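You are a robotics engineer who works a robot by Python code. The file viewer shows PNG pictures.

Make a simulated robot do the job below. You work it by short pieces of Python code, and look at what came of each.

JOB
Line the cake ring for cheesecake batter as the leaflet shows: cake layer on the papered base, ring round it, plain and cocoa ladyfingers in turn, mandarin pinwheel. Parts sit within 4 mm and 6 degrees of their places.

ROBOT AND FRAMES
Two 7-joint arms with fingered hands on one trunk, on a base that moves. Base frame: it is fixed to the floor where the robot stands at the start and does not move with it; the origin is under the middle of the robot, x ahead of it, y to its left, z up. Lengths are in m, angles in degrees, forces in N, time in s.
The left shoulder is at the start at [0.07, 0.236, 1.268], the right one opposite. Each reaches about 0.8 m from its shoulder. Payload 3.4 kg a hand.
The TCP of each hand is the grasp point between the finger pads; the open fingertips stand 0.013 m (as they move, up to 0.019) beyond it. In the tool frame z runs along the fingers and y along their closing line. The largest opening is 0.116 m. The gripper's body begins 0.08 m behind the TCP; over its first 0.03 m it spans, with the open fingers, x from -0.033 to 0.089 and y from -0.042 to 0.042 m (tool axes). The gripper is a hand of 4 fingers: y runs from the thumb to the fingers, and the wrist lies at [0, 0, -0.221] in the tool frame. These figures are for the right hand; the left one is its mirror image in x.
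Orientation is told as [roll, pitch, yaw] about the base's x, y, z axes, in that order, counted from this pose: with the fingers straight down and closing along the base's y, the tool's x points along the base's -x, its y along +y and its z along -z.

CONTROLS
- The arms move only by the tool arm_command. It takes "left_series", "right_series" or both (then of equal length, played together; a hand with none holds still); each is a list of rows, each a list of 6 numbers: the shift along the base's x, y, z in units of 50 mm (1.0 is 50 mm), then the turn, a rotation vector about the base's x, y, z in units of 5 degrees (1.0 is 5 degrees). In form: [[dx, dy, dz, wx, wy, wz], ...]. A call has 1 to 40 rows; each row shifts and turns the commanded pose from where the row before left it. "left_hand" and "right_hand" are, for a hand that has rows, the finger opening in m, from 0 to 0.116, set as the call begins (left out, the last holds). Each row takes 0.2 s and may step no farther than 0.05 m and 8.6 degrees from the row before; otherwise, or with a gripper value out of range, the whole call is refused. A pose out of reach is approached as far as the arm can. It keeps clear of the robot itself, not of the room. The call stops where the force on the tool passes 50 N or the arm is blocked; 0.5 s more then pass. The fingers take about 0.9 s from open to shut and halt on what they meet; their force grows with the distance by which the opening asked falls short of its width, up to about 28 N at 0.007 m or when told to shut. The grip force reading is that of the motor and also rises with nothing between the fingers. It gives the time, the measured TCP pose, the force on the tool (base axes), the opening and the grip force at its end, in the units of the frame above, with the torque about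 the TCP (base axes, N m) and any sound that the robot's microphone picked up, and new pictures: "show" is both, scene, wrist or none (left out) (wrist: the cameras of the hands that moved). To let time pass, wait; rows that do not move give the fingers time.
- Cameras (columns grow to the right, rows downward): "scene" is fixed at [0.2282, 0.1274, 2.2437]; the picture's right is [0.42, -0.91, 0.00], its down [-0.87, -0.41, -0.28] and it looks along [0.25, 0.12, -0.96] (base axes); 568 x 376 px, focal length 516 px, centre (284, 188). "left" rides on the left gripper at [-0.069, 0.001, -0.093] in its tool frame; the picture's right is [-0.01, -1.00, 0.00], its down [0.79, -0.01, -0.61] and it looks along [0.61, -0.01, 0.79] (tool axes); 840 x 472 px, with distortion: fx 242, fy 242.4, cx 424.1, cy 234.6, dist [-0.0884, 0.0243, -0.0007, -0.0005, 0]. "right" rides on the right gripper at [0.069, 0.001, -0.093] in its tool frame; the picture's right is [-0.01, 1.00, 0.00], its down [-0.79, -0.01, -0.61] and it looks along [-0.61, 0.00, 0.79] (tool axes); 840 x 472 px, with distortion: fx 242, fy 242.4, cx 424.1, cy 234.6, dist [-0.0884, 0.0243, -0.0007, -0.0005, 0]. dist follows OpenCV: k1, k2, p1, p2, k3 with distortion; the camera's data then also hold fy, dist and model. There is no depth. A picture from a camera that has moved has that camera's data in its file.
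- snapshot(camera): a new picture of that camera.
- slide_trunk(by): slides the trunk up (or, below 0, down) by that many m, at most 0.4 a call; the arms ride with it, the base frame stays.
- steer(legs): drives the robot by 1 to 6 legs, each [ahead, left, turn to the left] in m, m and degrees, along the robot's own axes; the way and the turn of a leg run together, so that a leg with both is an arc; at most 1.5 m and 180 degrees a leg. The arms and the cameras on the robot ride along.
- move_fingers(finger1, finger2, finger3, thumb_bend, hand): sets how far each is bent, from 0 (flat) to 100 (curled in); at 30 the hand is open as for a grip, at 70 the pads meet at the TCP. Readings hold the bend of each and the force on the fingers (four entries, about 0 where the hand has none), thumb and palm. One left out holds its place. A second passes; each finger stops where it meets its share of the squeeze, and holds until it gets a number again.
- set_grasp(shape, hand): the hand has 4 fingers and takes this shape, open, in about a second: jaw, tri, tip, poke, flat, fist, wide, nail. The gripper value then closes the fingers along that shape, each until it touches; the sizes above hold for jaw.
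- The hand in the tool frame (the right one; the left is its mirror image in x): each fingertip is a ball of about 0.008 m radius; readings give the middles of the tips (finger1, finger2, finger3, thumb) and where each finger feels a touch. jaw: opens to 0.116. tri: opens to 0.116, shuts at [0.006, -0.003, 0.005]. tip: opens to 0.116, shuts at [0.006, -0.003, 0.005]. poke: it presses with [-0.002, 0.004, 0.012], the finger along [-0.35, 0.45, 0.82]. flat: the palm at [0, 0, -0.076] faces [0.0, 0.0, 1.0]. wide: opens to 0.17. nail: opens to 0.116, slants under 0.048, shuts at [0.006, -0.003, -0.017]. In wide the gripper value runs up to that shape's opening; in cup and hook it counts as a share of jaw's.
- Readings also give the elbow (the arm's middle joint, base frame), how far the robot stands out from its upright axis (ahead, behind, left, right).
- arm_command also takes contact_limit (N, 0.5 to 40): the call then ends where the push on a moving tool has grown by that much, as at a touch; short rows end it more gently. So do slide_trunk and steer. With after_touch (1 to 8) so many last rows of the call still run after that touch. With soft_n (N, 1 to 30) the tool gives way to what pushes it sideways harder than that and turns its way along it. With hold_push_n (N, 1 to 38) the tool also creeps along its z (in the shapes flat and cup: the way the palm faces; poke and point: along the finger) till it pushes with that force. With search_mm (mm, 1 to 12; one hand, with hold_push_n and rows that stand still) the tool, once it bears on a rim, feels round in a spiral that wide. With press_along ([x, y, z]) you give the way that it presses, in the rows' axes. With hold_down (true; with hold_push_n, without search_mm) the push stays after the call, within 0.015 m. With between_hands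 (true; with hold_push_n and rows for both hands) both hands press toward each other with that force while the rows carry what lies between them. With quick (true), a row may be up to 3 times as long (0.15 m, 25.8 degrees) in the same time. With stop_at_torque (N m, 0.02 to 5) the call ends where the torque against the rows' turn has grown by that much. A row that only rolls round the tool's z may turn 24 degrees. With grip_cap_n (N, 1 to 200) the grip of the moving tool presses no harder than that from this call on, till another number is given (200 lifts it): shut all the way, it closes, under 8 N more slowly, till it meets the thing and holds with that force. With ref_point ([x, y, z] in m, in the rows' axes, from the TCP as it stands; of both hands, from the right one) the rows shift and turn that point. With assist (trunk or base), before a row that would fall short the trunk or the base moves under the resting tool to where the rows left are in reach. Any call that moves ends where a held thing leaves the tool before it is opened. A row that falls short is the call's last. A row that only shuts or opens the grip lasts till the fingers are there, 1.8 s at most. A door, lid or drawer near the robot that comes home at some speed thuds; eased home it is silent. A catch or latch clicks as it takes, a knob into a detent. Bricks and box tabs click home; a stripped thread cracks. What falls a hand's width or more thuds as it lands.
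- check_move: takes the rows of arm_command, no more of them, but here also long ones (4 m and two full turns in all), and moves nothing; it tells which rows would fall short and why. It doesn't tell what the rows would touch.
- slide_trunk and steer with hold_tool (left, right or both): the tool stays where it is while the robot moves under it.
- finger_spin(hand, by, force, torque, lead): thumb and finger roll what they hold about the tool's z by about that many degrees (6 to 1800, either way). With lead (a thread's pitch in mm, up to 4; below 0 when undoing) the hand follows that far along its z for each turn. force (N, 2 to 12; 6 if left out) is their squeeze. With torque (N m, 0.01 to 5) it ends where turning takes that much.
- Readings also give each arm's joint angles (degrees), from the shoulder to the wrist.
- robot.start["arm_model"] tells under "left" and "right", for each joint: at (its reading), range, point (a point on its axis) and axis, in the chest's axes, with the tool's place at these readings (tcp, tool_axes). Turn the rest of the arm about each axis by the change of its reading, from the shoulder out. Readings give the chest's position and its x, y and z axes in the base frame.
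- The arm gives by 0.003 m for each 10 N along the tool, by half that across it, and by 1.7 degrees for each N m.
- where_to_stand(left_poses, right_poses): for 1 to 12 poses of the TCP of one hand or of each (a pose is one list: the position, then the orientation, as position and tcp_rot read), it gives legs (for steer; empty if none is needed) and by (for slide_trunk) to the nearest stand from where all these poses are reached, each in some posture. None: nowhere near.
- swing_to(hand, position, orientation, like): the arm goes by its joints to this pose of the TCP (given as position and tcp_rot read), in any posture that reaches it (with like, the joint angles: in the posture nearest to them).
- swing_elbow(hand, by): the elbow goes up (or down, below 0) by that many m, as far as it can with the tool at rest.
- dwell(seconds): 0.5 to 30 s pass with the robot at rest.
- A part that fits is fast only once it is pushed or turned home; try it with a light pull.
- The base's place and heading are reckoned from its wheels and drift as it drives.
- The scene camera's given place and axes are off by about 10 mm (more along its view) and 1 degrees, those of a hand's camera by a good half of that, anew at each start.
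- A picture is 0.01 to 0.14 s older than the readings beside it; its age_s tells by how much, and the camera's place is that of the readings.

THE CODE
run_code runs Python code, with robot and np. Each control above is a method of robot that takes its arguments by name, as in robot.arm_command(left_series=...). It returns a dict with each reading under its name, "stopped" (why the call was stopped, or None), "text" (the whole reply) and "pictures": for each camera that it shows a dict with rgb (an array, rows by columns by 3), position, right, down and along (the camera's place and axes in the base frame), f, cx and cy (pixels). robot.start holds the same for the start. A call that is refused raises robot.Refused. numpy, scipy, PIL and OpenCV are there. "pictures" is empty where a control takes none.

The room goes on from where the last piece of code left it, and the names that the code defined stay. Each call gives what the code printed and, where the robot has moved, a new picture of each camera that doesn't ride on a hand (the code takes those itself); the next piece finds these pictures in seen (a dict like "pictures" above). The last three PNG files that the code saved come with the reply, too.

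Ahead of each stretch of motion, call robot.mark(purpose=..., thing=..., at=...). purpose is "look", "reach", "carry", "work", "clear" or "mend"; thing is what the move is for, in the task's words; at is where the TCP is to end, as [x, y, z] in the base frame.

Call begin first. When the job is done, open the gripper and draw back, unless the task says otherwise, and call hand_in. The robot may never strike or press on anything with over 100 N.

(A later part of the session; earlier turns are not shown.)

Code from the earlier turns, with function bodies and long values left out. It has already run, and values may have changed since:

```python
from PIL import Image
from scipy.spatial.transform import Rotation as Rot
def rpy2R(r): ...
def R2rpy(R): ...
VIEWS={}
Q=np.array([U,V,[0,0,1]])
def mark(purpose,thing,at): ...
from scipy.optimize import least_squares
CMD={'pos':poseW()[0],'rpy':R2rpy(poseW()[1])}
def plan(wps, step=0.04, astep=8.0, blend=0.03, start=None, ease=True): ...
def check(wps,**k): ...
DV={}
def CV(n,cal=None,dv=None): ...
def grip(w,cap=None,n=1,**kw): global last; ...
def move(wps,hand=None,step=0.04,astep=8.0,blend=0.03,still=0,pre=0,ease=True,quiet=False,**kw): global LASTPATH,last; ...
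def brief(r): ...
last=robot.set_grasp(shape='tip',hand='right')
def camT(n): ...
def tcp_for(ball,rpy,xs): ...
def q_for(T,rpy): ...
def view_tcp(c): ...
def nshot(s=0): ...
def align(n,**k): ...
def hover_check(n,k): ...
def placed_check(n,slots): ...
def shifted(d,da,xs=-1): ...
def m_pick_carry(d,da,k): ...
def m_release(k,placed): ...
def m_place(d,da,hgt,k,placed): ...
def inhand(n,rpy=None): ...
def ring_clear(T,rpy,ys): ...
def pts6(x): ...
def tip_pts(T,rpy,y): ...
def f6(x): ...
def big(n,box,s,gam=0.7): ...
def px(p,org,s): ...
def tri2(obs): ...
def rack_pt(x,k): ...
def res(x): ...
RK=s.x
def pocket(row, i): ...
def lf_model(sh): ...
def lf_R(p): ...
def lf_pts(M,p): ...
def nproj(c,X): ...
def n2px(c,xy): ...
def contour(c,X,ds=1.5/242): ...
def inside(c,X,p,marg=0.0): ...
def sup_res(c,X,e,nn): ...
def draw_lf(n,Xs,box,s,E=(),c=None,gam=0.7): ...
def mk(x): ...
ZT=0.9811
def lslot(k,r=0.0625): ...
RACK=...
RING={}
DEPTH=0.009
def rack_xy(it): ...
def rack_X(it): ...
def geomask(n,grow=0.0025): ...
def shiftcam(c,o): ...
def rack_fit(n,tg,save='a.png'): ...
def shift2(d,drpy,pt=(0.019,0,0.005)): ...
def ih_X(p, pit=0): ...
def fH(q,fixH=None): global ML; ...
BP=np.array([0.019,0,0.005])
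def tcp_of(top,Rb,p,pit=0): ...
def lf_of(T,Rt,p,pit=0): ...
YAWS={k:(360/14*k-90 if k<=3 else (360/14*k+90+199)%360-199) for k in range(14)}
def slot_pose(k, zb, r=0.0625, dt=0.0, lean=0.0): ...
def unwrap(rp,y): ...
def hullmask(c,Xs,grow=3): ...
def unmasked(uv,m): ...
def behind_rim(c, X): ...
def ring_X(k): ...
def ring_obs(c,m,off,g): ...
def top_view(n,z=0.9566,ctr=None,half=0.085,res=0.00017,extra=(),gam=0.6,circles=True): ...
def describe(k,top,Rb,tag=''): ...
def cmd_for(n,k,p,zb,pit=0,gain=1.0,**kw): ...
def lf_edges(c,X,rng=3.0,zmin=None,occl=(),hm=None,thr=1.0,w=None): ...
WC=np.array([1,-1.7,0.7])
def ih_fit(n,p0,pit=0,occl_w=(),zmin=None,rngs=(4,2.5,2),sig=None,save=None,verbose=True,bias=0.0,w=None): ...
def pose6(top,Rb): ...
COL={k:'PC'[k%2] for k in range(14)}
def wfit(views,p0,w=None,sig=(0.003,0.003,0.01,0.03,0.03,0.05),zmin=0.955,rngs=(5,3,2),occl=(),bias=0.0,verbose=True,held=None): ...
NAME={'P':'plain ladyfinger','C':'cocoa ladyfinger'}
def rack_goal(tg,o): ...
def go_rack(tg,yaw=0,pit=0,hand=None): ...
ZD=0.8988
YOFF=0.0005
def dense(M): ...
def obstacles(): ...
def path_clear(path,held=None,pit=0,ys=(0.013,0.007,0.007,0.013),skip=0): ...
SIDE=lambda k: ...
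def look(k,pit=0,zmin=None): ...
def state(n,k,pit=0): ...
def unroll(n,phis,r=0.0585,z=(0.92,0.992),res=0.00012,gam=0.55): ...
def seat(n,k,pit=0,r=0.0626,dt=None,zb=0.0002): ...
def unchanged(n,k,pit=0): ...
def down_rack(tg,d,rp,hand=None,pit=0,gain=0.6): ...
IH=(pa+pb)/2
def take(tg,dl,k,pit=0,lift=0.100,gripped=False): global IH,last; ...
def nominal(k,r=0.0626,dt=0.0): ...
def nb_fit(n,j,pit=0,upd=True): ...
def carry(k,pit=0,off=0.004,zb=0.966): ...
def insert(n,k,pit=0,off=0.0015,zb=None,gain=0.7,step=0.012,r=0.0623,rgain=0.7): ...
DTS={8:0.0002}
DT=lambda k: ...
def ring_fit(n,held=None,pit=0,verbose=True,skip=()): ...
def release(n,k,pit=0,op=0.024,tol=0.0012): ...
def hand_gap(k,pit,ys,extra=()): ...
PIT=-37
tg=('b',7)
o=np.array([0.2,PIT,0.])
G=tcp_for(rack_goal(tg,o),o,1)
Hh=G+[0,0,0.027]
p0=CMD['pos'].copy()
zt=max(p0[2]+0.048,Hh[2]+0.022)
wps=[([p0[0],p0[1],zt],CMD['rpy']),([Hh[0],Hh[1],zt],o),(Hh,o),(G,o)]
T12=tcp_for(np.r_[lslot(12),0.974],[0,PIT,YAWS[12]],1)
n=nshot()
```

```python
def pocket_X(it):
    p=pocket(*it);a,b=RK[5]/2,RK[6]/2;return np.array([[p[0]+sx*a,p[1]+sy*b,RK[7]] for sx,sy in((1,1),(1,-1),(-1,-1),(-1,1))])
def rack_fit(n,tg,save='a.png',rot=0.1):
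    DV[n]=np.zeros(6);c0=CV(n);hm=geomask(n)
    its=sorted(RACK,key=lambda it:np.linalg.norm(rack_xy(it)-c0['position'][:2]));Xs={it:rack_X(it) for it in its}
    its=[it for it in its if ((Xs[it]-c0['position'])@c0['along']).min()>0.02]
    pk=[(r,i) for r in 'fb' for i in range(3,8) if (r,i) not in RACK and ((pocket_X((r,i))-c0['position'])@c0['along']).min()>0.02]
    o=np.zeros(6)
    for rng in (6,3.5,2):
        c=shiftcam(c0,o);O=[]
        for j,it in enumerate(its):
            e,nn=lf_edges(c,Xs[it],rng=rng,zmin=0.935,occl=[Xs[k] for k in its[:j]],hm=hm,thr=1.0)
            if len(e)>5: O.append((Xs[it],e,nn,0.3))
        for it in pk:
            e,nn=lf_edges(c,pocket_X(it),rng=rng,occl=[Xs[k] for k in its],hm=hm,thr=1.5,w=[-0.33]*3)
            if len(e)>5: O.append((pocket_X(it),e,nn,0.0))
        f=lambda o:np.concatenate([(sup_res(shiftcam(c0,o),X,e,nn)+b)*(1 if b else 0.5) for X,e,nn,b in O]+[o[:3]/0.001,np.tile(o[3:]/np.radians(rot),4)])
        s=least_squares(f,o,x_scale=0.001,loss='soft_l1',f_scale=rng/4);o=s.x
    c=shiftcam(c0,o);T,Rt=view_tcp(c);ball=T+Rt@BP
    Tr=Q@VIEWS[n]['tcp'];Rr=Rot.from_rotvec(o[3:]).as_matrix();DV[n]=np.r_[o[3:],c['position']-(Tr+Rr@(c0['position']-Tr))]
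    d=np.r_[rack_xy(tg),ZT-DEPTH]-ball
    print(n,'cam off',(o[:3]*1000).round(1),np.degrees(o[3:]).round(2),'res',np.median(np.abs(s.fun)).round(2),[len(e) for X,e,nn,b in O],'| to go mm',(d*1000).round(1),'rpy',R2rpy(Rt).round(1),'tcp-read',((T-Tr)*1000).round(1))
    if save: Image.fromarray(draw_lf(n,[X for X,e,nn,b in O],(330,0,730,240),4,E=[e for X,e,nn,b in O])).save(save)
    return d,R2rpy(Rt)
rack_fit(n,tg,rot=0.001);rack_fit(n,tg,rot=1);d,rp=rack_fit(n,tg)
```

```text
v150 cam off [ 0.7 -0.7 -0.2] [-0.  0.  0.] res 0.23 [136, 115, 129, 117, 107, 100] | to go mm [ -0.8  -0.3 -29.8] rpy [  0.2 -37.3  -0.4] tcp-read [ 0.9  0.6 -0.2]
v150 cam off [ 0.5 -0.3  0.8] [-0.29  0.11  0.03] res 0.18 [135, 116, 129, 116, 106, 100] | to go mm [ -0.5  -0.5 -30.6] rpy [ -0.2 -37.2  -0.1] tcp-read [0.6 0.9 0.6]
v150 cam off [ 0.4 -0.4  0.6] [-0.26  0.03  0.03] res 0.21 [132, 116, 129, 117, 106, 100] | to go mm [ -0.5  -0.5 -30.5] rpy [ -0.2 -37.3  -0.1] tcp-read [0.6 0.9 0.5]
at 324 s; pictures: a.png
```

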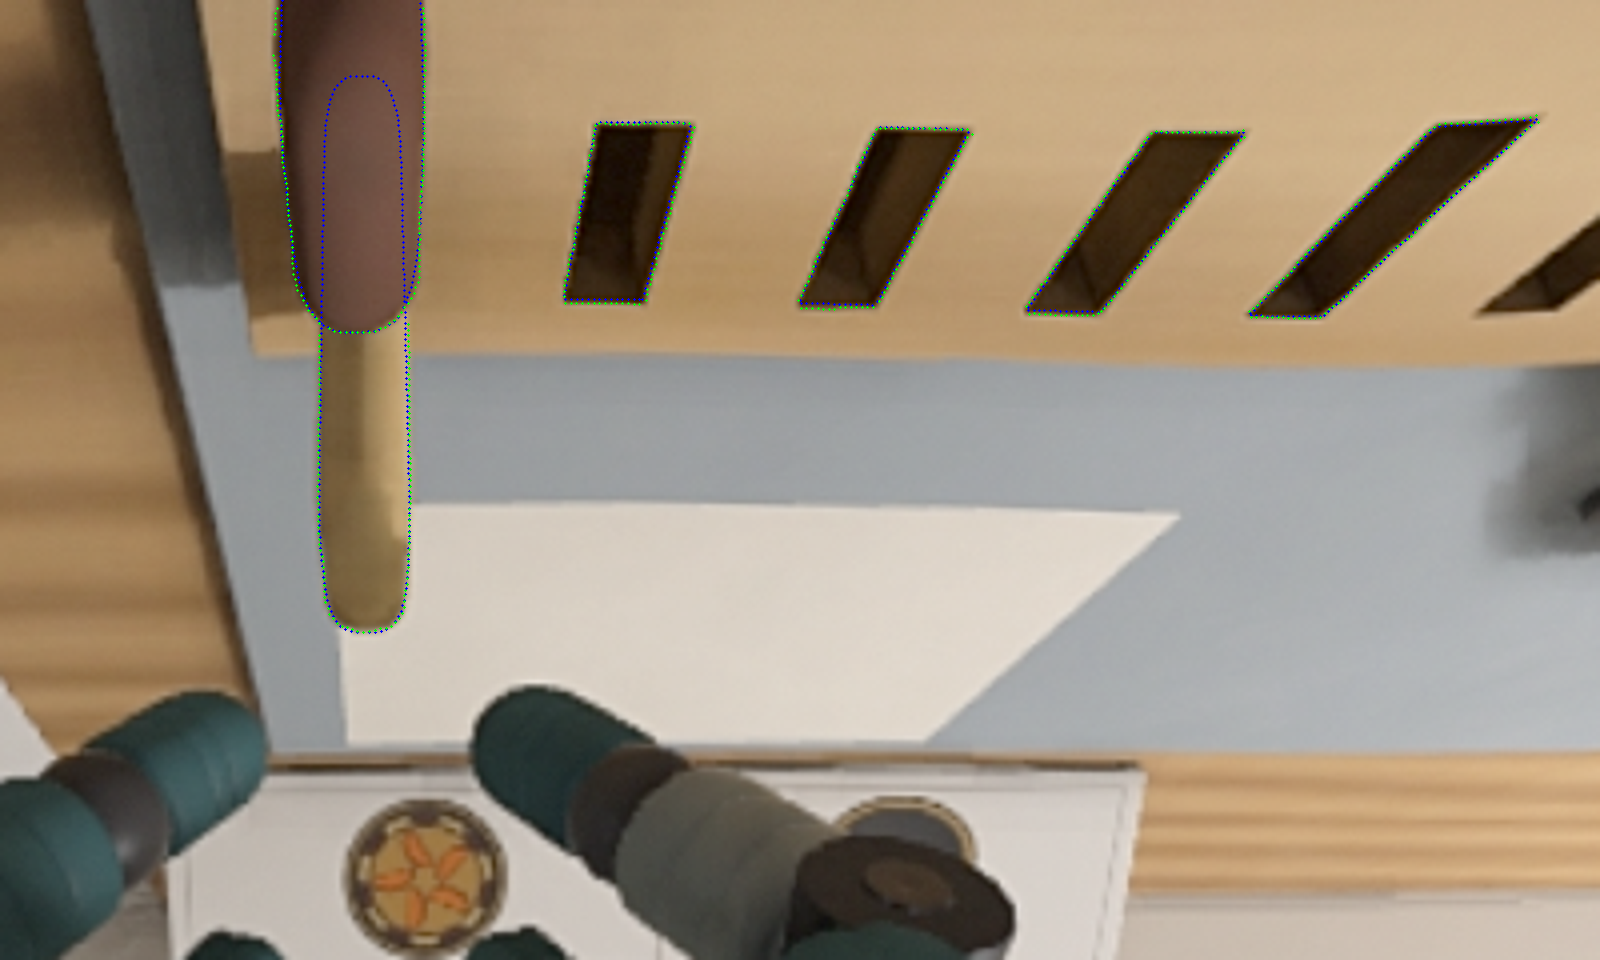

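```python
def take_lean(tg,n,dl,k,pit,lift=0.100):
    global IH,last
    assert abs(dl[0])<0.003 and abs(dl[1]-YOFF)<0.003 and abs(dl[2])<0.003,dl
    T,Rt=view_tcp(CV(n));e=Rot.from_matrix(rpy2R([0,pit,0])@Rt.T).as_euler('xyz')
    grip(0.002,cap=2.0)
    for i in range(2):
        ff=last['right_finger forces']
        if ff[0]>1 and ff[4]>1: break
        last=robot.arm_command(right_series=[[0.]*6]);brief(last)
    ff=last['right_finger forces'];assert ff[0]>1 and ff[4]>1,ff
    col=RACK.pop(tg);assert col==COL[k]
    top,Rb=slot_pose(k,ZD);mark('carry',NAME[col],tcp_of(top,Rb,np.array([0,0,DEPTH,0,0,0]),pit)[0])
    move([(CMD['pos']+[0,0,lift],CMD['rpy'])],step=0.025)
    tp=np.array(last['right_fingertips']);y0=(tp[0,1]+tp[3,1])/2;print(tp.tolist())
    n=nshot();p0=np.array([dl[0],y0,DEPTH+dl[2],np.clip((dl[1]-y0)/0.08,-0.05,0.05)-0.01,e[1],e[2]-0.008]);print('prior',(p0[:3]*1000).round(1),np.degrees(p0[3:]).round(1))
    IH=ih_fit(n,p0,pit=pit,bias=0.5,rngs=(6,3,2),sig=np.array([0.0002,0.0005,0.0003,0.02,0.003,0.012]))
    Image.fromarray(draw_lf(n,[ih_X(IH,pit)],(340,10,500,240),5,c=camT(n))).save('a.png');return n
n,dl,rp=down_rack(tg,d,rp)
n=take_lean(tg,n,dl,12,PIT)
```

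```text
rows 4 err mm [-1.4 -0.9  2.2]
t 325.1 stop None | pos [ 0.6206 -0.1797  0.9866] rpy [  0.  -37.2  -0.3] F [0. 0. 0.] T [ 0.02 -0.04  0.02] gap 0.024 gf 0.0 [0.1, 0.0, 0.1, 0.0, 0.1, 0.0] q [  73.  118.  -88.  105.  107.  -40. -110.]
v151 cam off [ 0.4 -0.4  0.2] [-0.15  0.25  0.1 ] res 0.28 [223, 82, 36, 65, 67, 46, 133, 117, 104, 95] | to go mm [-0.6  1.4  0.6] rpy [ -0.1 -37.   -0.2] tcp-read [2.3 0.6 0.3]
biscuit from pinch (along, across, up) mm [-0.6  1.4  0.6]
t 326.6 stop None | pos [ 0.6204 -0.1794  0.9863] rpy [  0.  -37.2  -0.3] F [-0.4 -0.1 -0.9] T [ 0.01 -0.   -0.04] gap 0.0075 gf 1.8 [2.4, 0.0, 0.0, 0.0, 2.5, 0.1] q [  73.  118.  -88.  105.  107.  -40. -110.]
    right_touch: [[0.0184, 0.0054, 0.0052], -, -, [0.0175, -0.0066, 0.0034]]
tips [[0.0189, 0.0123, 0.0056], [-0.019, 0.0065, 0.0035], [-0.0196, -0.007, 0.0044], [0.0183, -0.013, 0.0042]]
rows 5 err mm [-0.6 -0.7  2.7]
t 328.2 stop None | pos [ 0.6214 -0.1794  1.0871] rpy [  0.1 -37.1  -0.4] F [0.5 0.3 0.6] T [-0.03 -0.03 -0.03] gap 0.0066 gf 2.1 [2.4, 0.0, 0.1, 0.0, 2.3, 0.0] q [  75.  120.  -72.  104.  108.  -57. -106.]
    right_touch: [[0.0191, 0.0047, 0.0047], -, -, [0.0177, -0.0075, 0.0054]]
[[0.0189, 0.0123, 0.0056], [-0.019, 0.0065, 0.0035], [-0.0196, -0.007, 0.0044], [0.0183, -0.013, 0.0042]]
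prior [-0.6 -0.3  9.6] [ 0.7 -0.  -0.2]
v152 in hand mm [-0.6 -1.   9.6] deg [0.1 0.3 0.1] bias 0.48 res 0.3 inl 184 / 193
at 328 s; pictures: scene, a.png
```

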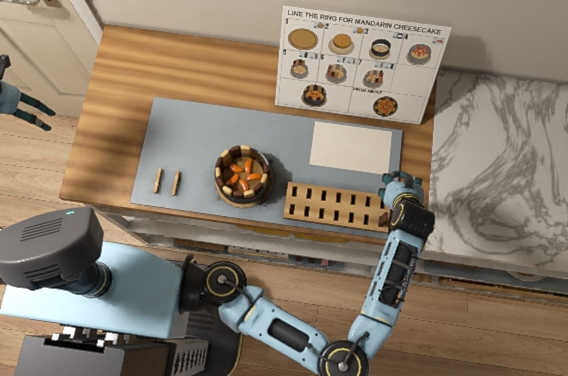

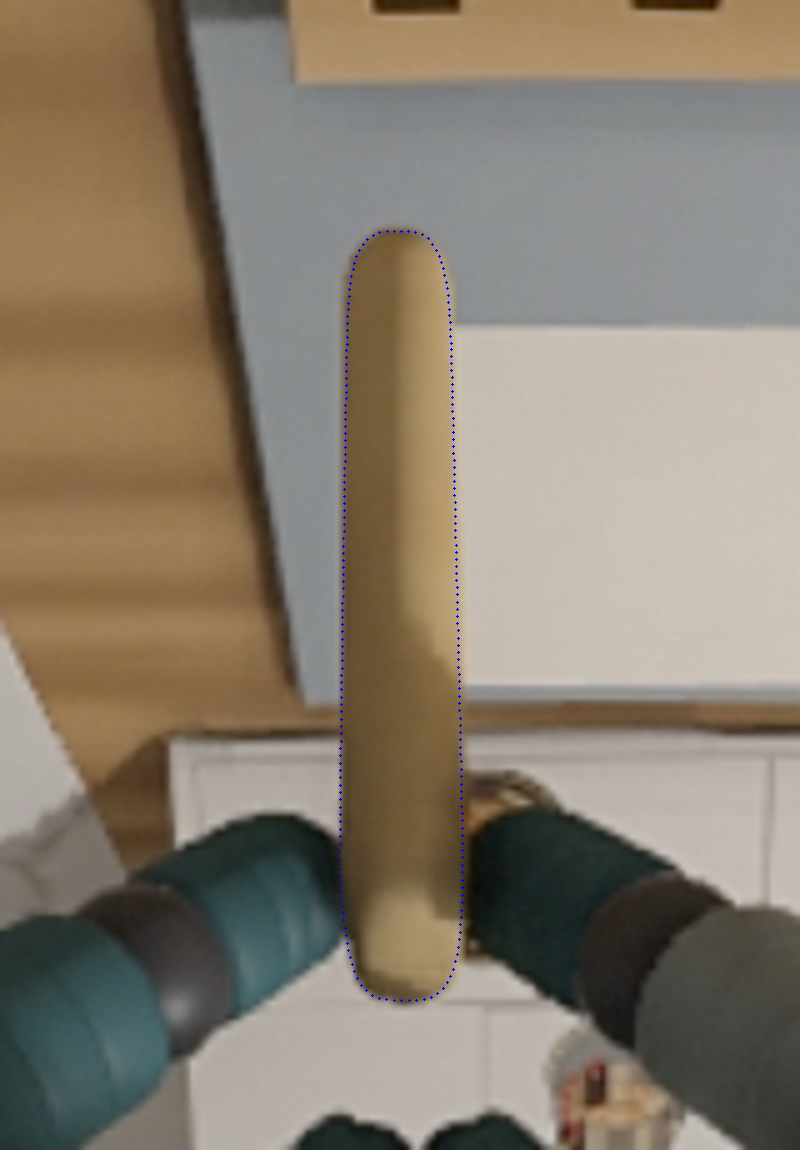

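```python
def look(k,pit=0,zmin=None):
    n=nshot();c=ring_fit(n,IH,pit);T,Rt=view_tcp(c)
    nbs=(1,2) if k<=3 else (12,13) if pit==0 else (11,12,13)
    p=ih_fit(n,IH,pit,occl_w=[ring_X(j) for j in RING if (j-k)%14 in nbs],zmin=zmin,w=WC if COL[k]=='C' else None,rngs=(2,1.5),bias=0.0 if COL[k]=='C' else 0.5,sig=np.array([0.0004,0.001,0.0002,0.01,0.01,0.02]))
    describe(k,*lf_of(T,Rt,IH,pit),'held');print('tcp-read',((T-Q@VIEWS[n]['tcp'])*1000).round(1))
    Xs=[T+ih_X(IH,pit)@Rt.T]+[ring_X(j) for j in RING if (j-k)%14 in (1,2,3,12,13)]
    box=(330,0,600,240)
    Image.fromarray(np.hstack([draw_lf(n,Xs,box,3,gam=0.6),np.array(big(n,box,3,0.6))])).save('b.png');return n
n=carry(12,PIT,off=0.0045)
Image.fromarray(draw_lf(n,[ring_X(j) for j in RING if ((ring_X(j)-CV(n)['position'])@CV(n)['along']).min()>0.02],(300,0,840,260),3,gam=0.6)).save('c.png')
```

```text
clear mm: hand-biscuits 55.3 held-biscuits 5.0 held-ring 9.1
rows 11 err mm [-1.4  1.   1.9]
t 330.9 stop None | pos [0.6799 0.1686 1.0588] rpy [  0.6 -37.5  38. ] F [ 0.5  0.4 -0.6] T [0.04 0.01 0.02] gap 0.0066 gf 2.2 [2.3, 0.0, 0.0, 0.0, 2.4, 0.0] q [ 67.  91. -61. 133.  92. -57. -85.]
    right_touch: [[0.0186, 0.0046, 0.0051], -, -, [0.0176, -0.0069, 0.0046]]
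v153 cam off [0.4 1.1 0.3] res 0.08 [(10, 0.3), (12, 0.2)] 341
v153 in hand mm [-0.6 -0.9  9.5] deg [-0.1  0.3  0.2] bias 0.42 res 0.15 inl 169 / 177
held slot 12: foot r 59.7 t 6.0 z 70.2 | top r 60.6 t 5.7 | lean out 0.6 ccw -0.2 yaw -0.1
tcp-read [1.3 1.9 1.2]
at 331 s; pictures: scene, b.png, c.png
```

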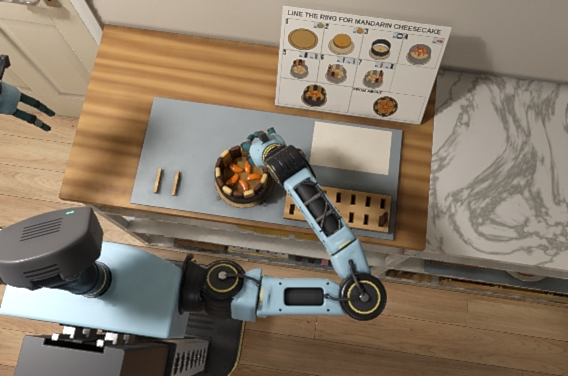

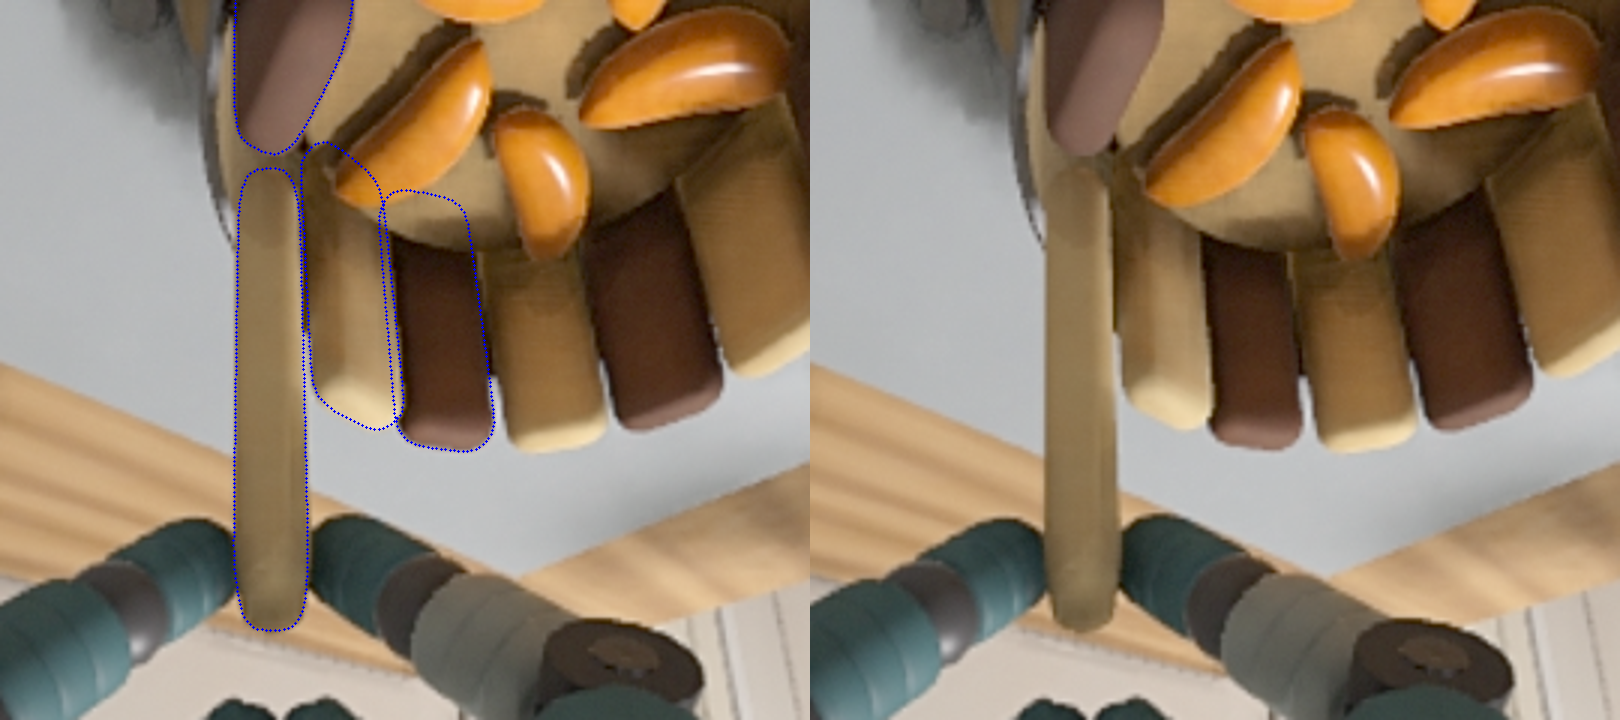

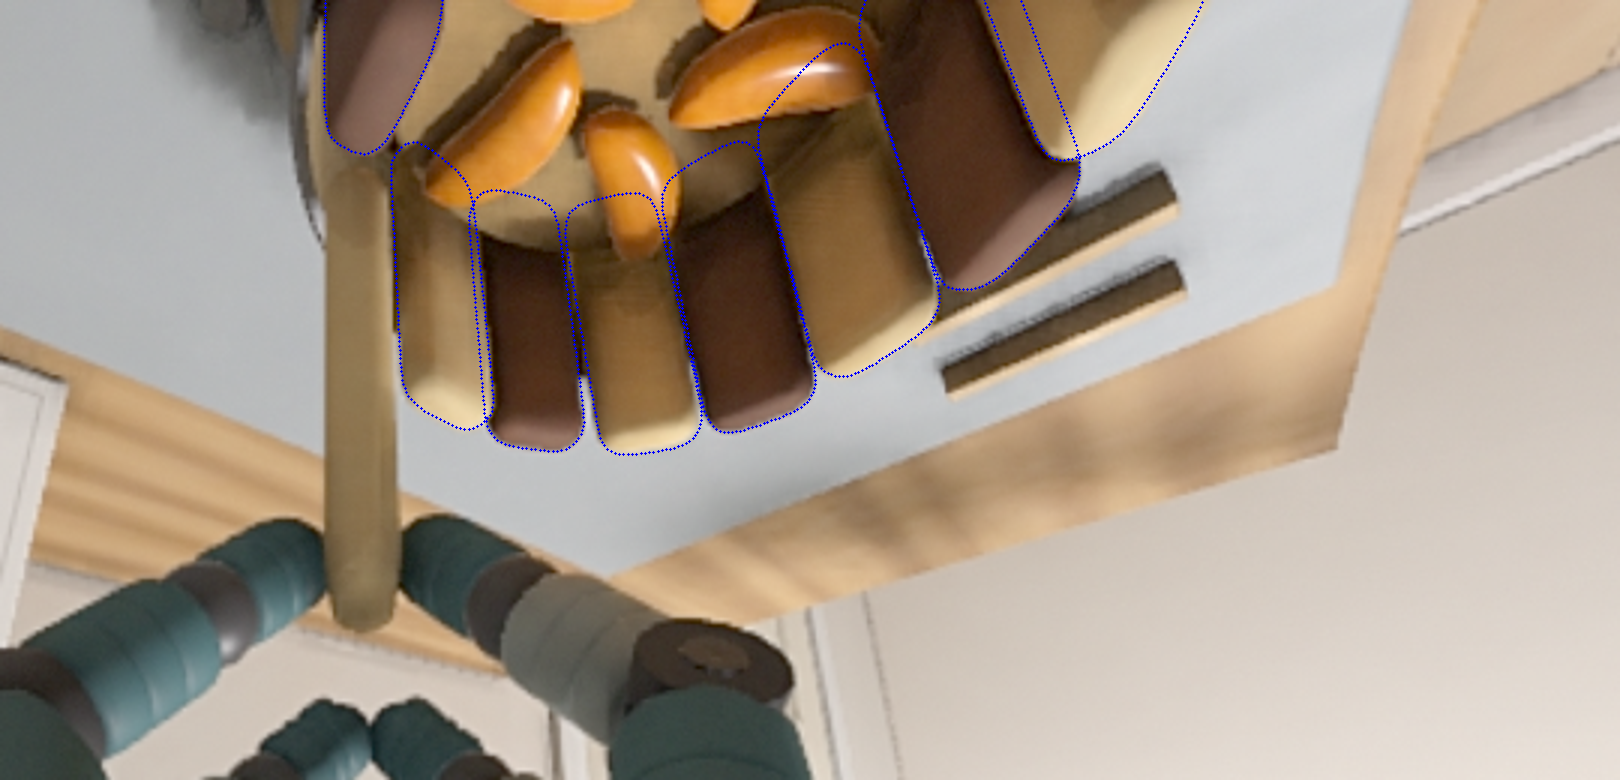

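```python
def unchanged(n,k,pit=0):
    p=ih_fit(n,IH,pit,occl_w=[ring_X(j) for j in RING if (j-k)%14 in (11,12,13)],zmin=0.965,w=WC if COL[k]=='C' else None,rngs=(6,3,1.5),bias=0.0 if COL[k]=='C' else 0.5,sig=np.array([0.0003,0.002,0.003,0.01,0.005,0.03]),verbose=False)
    d=(p-IH)[1:3];print('in-hand change (across, up) mm',(d*1000).round(1));return np.abs(d).max()<0.0015
n=insert(n,12,PIT,r=0.0623,gain=0.9);print(unchanged(n,12,PIT))
Image.fromarray(draw_lf(n,[ring_X(j) for j in RING if ((ring_X(j)-CV(n)['position'])@CV(n)['along']).min()>0.02],(300,0,840,260),3,gam=0.6)).save('c.png')
```

```text
shift mm [ -2.3  -4.6 -66.3] [-0.2  0.2  0.1]
rows 7 err mm [0.7 0.9 1.5]
t 332.8 stop None | pos [0.6796 0.1639 0.9922] rpy [  0.2 -37.2  38.4] F [-0.6  0.4  0.5] T [ 0.04 -0.01  0.01] gap 0.0066 gf 2.3 [2.5, 0.0, 0.0, 0.0, 2.2, 0.1] q [ 60.  91. -67. 133.  83. -47. -85.]
    right_touch: [[0.0186, 0.0037, 0.0052], -, -, [0.0174, -0.0066, 0.0035]]
v154 cam off [-0.4  2.   0.6] res 0.11 [(5, 0.5), (6, 0.1)] 393
v154 in hand mm [-0.5 -0.8  9.6] deg [ 0.   0.3 -0.1] bias 0.49 res 0.2 inl 48 / 55
held slot 12: foot r 63.5 t 3.0 z 3.7 | top r 63.7 t 3.1 | lean out 0.1 ccw 0.0 yaw -0.0
tcp-read [1.5 2.6 1.2]
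in-hand change (across, up) mm [0.2 0.1]
True
at 333 s; pictures: scene, b.png, c.png
```

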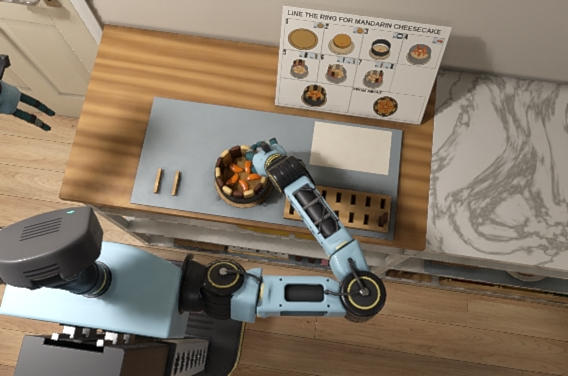

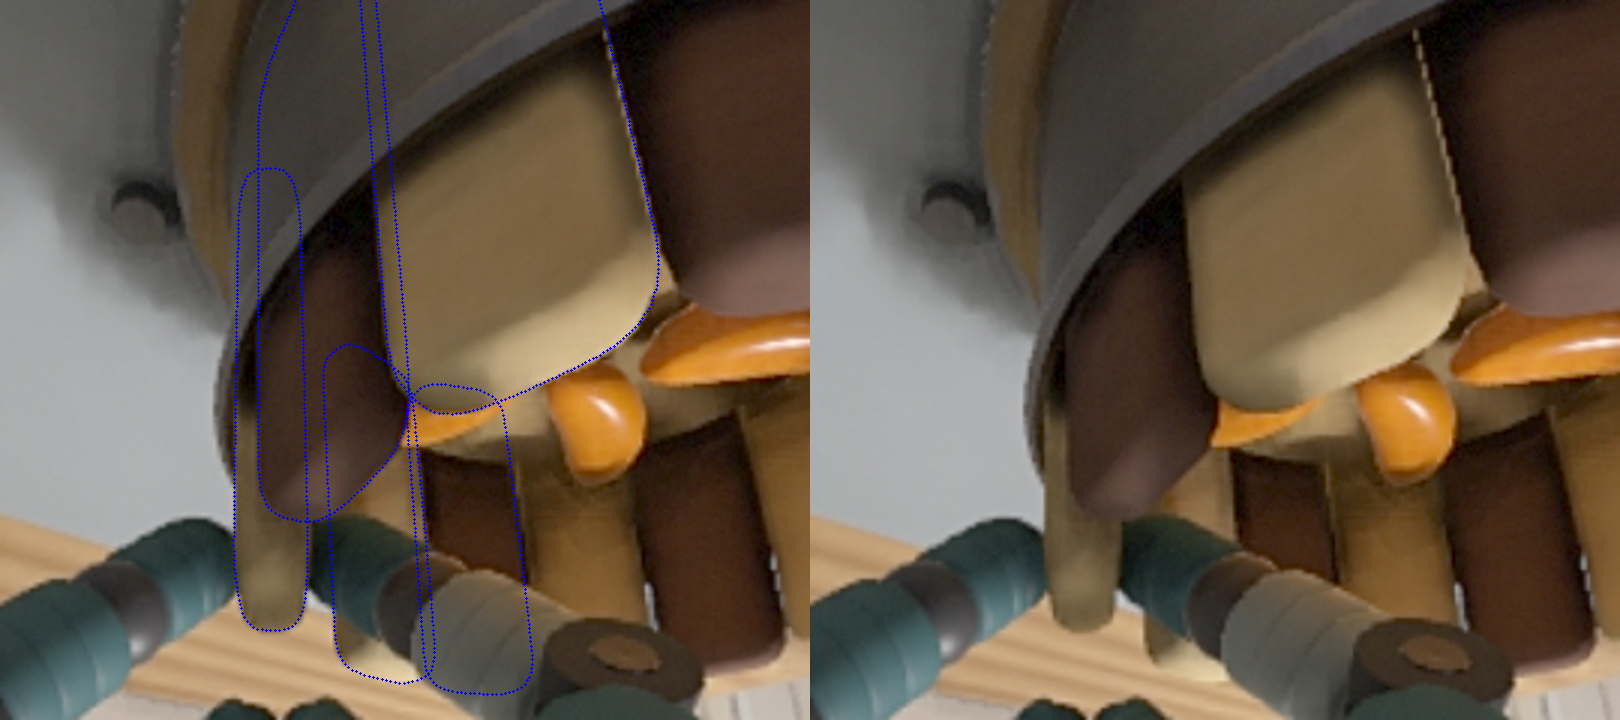

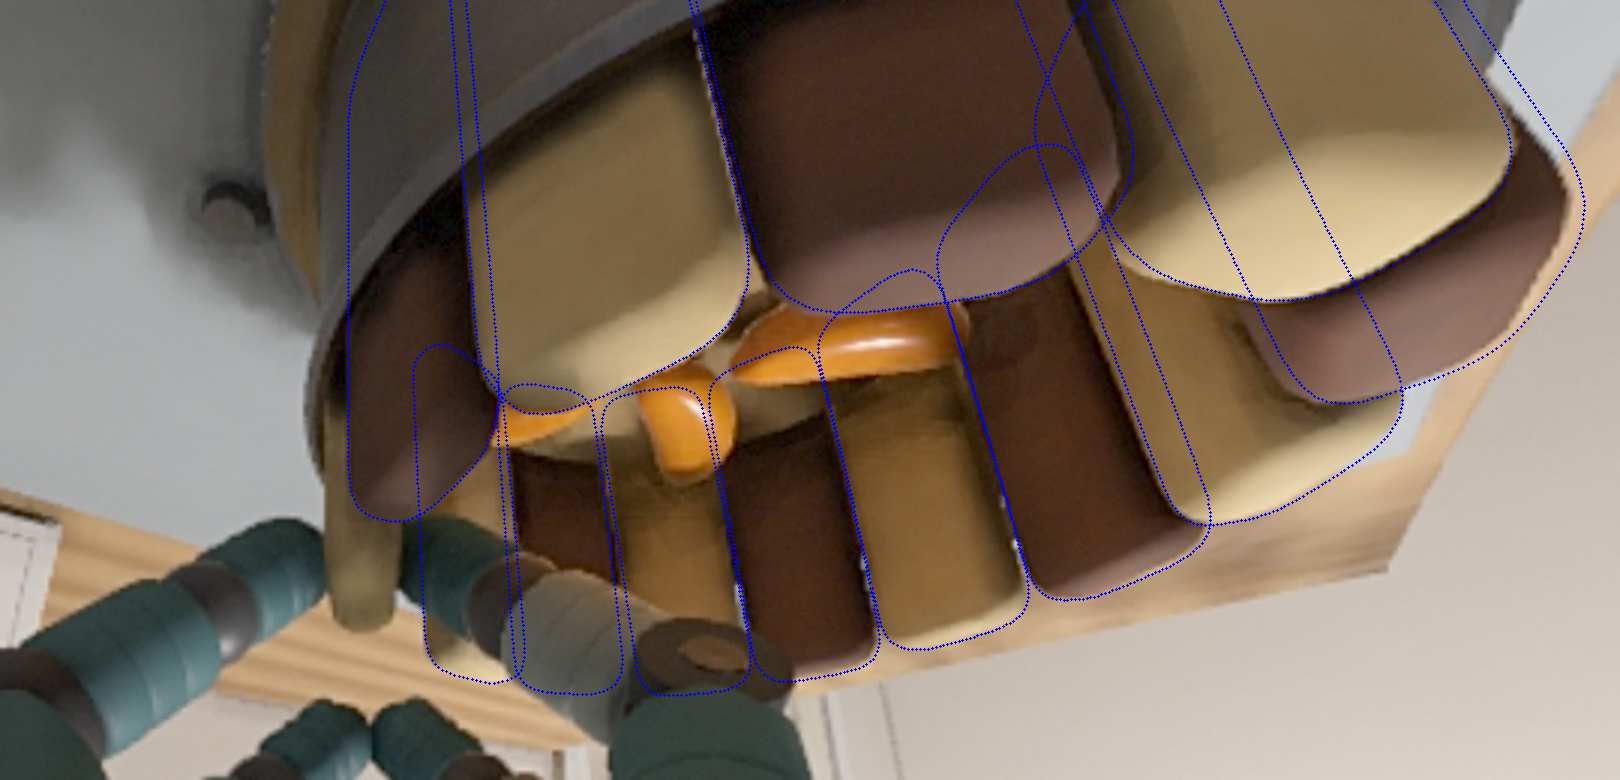

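```python
DTS[12]=-0.0004
n=seat(n,12,PIT,r=0.0623);print(unchanged(n,12,PIT))
Image.fromarray(draw_lf(n,[ring_X(j) for j in RING if ((ring_X(j)-CV(n)['position'])@CV(n)['along']).min()>0.02],(300,0,840,260),3,gam=0.6)).save('c.png')
```

```text
shift mm [-3.4 -1.2 -3.1]
rows 3 err mm [0.5 2.7 2.9]
t 333.9 stop None | pos [0.6759 0.1646 0.9905] rpy [  0.3 -37.1  38.4] F [-0.1 -0.2 -0.4] T [-0.02 -0.02  0.  ] gap 0.0066 gf 2.0 [2.3, 0.1, 0.0, 0.1, 2.5, 0.1] q [ 59.  92. -67. 134.  82. -46. -85.]
    right_touch: [[0.0185, 0.005, 0.005], -, -, [0.0186, -0.0067, 0.0052]]
v155 cam off [1.  1.7 0.2] res 0.09 [(4, 0.2), (15, -0.0)] 493
v155 in hand mm [-0.6 -0.9  9.6] deg [0.1 0.3 0.1] bias 0.49 res 0.27 inl 24 / 24
held slot 12: foot r 61.4 t -1.8 z 1.3 | top r 61.7 t -1.7 | lean out 0.2 ccw 0.0 yaw -0.1
tcp-read [0.2 0.4 0.5]
in-hand change (across, up) mm [ 0.1 -0. ]
True
at 334 s; pictures: scene, b.png, c.png
```

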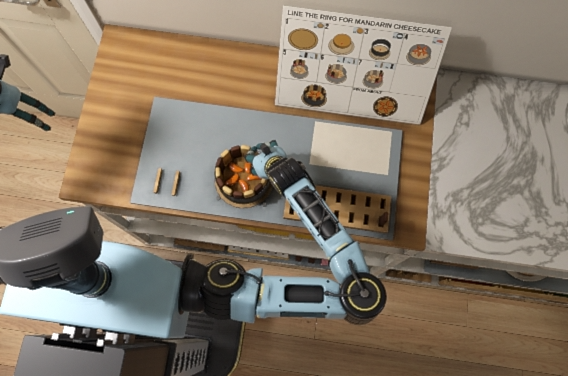

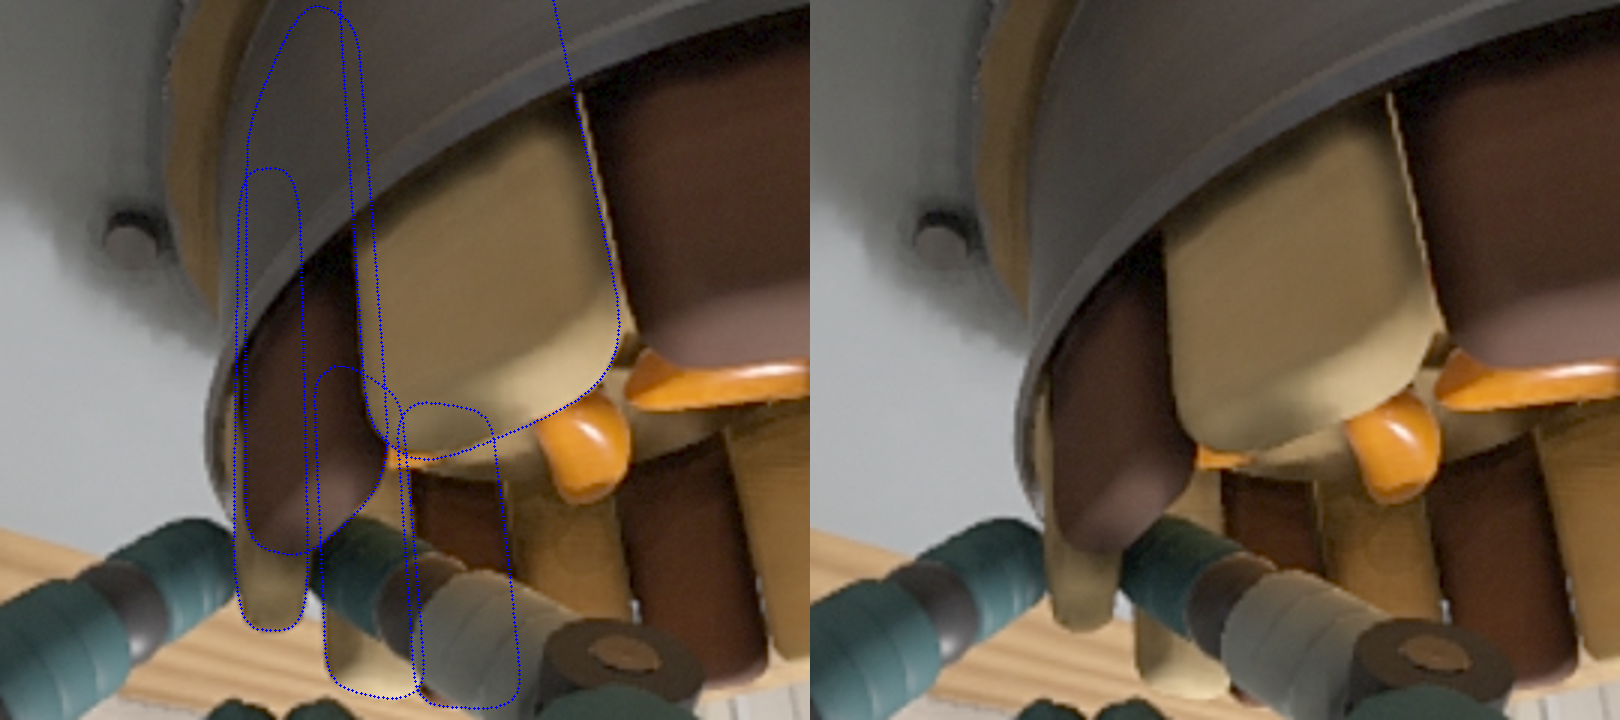

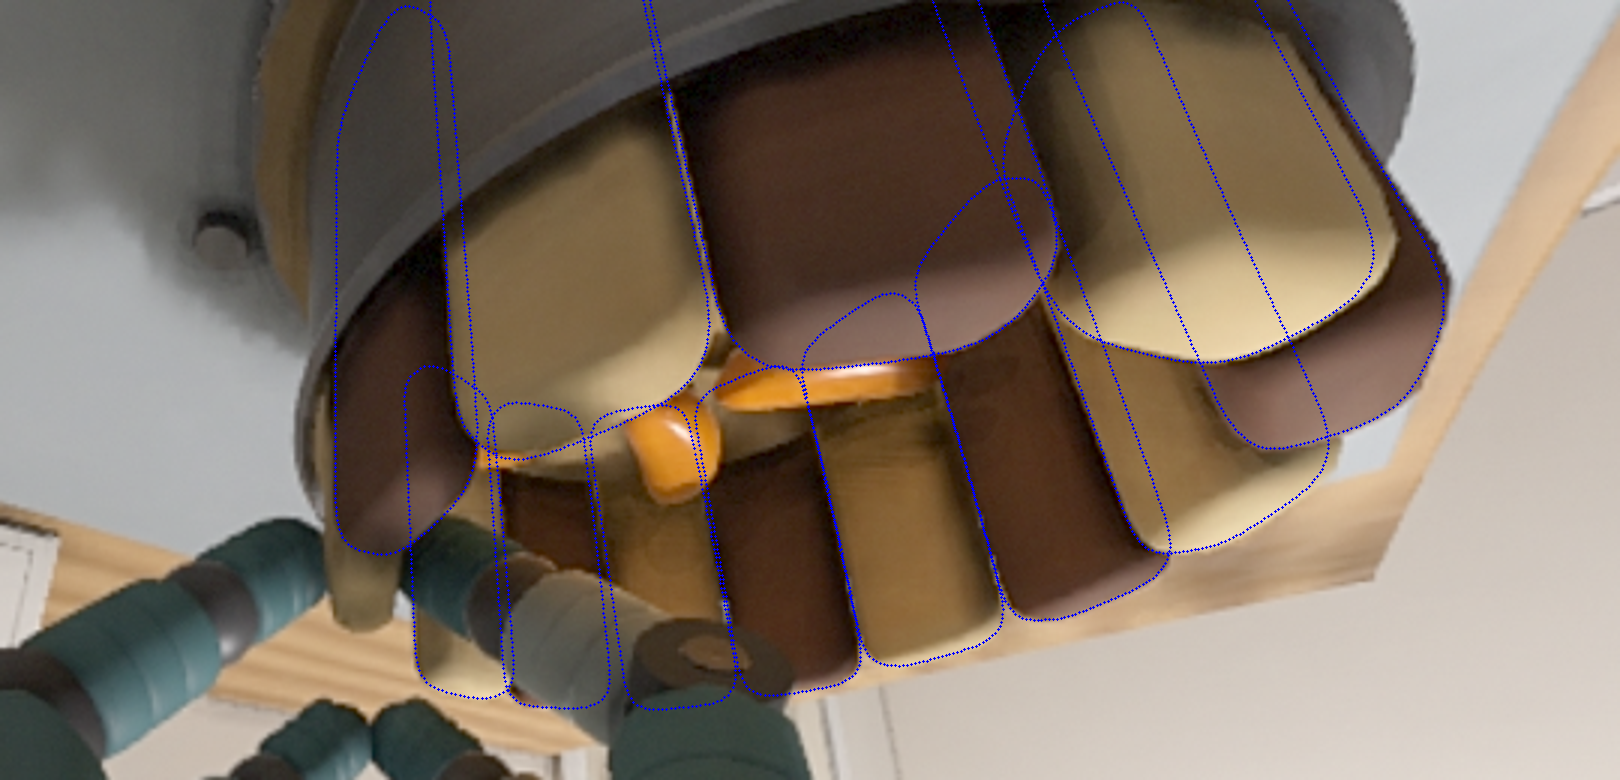

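```python
mark('clear',NAME['P'],CMD['pos']+[0,0,0.04]);grip(0.024,n=1)
RING[12]=nominal(12,0.0617,-0.0012)
n2=nshot();ring_fit(n2,skip=(12,))
p,ni=wfit([n2],RING[12],zmin=0.96,rngs=(5,3,2),sig=(0.002,0.002,0.0003,0.005,0.005,0.02),occl=[ring_X(11),ring_X(10)],bias=0.4);describe(12,p[:3],lf_R(p),'stands')
Image.fromarray(np.hstack([np.array(big(v,(360,90,500,250),5,0.6)) for v in (n,n2)])).save('c.png')
```

```text
t 334.9 stop None | pos [0.6759 0.1646 0.9906] rpy [  0.2 -37.1  38.4] F [ 0.6  0.6 -0.5] T [ 0.   -0.02  0.01] gap 0.0244 gf 0.1 [0.0, 0.1, 0.1, 0.1, 0.0, 0.0] q [ 59.  92. -67. 134.  82. -46. -85.]
tips [[0.0185, 0.0202, 0.005], [-0.0184, 0.0185, 0.0042], [-0.0195, -0.0193, 0.004], [0.018, -0.0198, 0.0054]]
v156 cam off [0.9 1.6 0.2] res 0.09 [(3, 1.1), (20, 0.0)] 546
top [0.669  0.1572 0.9838] res 0.26 inl 43 / 47
stands slot 12: foot r 62.4 t 0.6 z -0.0 | top r 62.4 t 0.5 | lean out 0.0 ccw -0.0 yaw -1.1
at 335 s; pictures: scene, c.png
```

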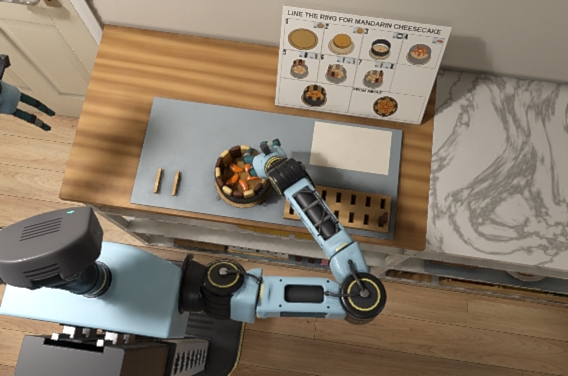

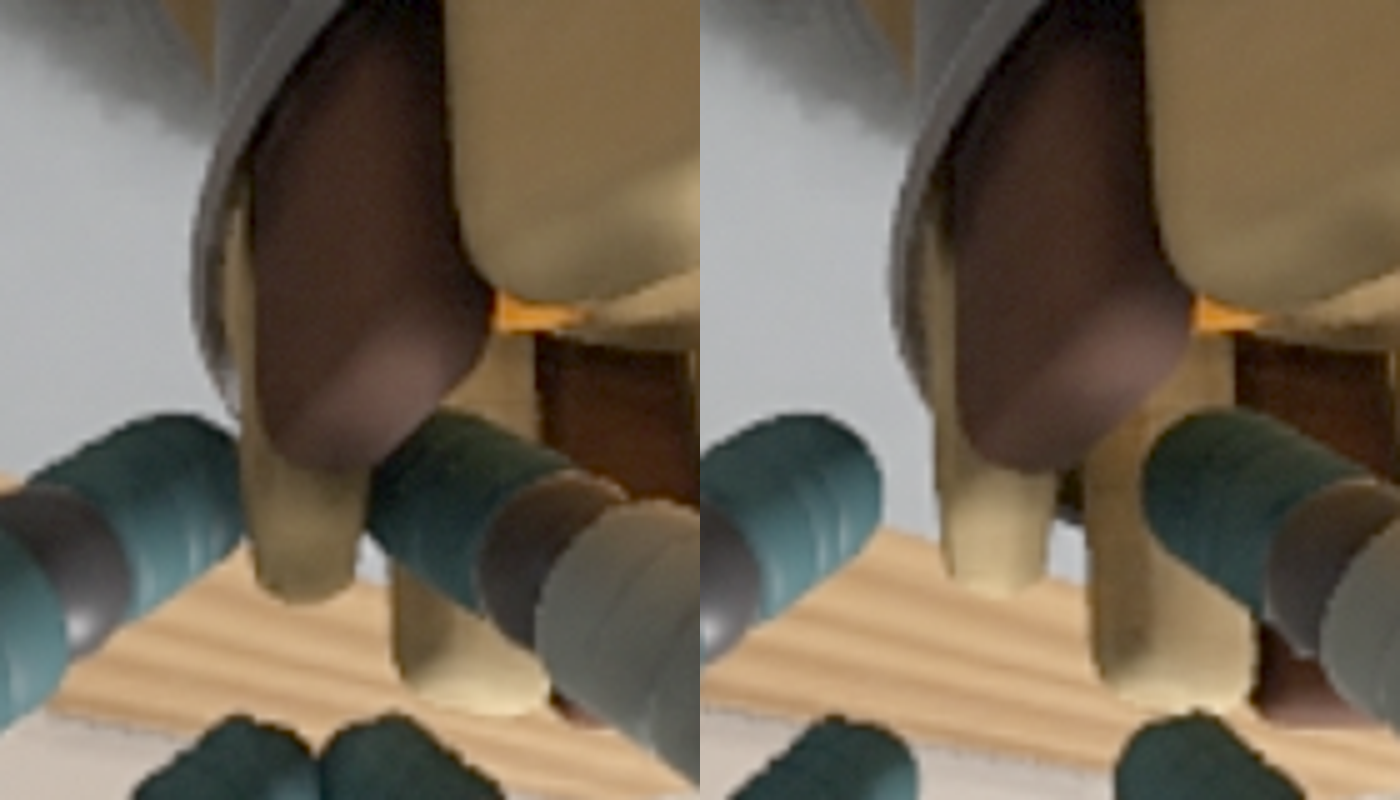

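```python
RING[12]=nominal(12,0.0622,-0.0006)
tg=('f',7);o=np.array([0.2,PIT,0.]);G=tcp_for(rack_goal(tg,o),o,1);Hh=G+[0,0,0.027];p0=CMD['pos'].copy();zt=max(p0[2]+0.048,Hh[2]+0.022)
wps=[([p0[0],p0[1],zt],CMD['rpy']),([Hh[0],Hh[1],zt],o),(Hh,o)]
cl=path_clear(plan(wps,0.04,8.4,0.022),ys=(0.02,)*4);assert cl[0]>0.003
mark('reach',NAME['C'],G)
move(wps,step=0.04,astep=8.4,blend=[0.022,0.022])
n=nshot();d,rp=rack_fit(n,tg)
```

```text
clear mm: hand-biscuits 5.7 held-biscuits 9000.0 held-ring 9000.0
rows 12 err mm [0.1 0.5 2.4]
t 337.9 stop None | pos [ 0.5725 -0.1776  1.0169] rpy [  0.3 -37.1  -0.3] F [-0.4  0.2 -0.4] T [0.02 0.01 0.01] gap 0.0247 gf 0.1 [0.1, 0.0, 0.0, 0.0, 0.0, 0.0] q [  74.  129.  -86.  111.  113.  -44. -116.]
v157 cam off [ 1.   0.2 -0.7] [-0.07  0.02  0.02] res 0.17 [125, 128, 116, 106, 99, 77, 70, 65, 61] | to go mm [ -0.4   0.6 -28.6] rpy [  0.2 -37.2  -0.1] tcp-read [ 0.3 -0.6 -0.7]
at 338 s; pictures: scene, a.png
```

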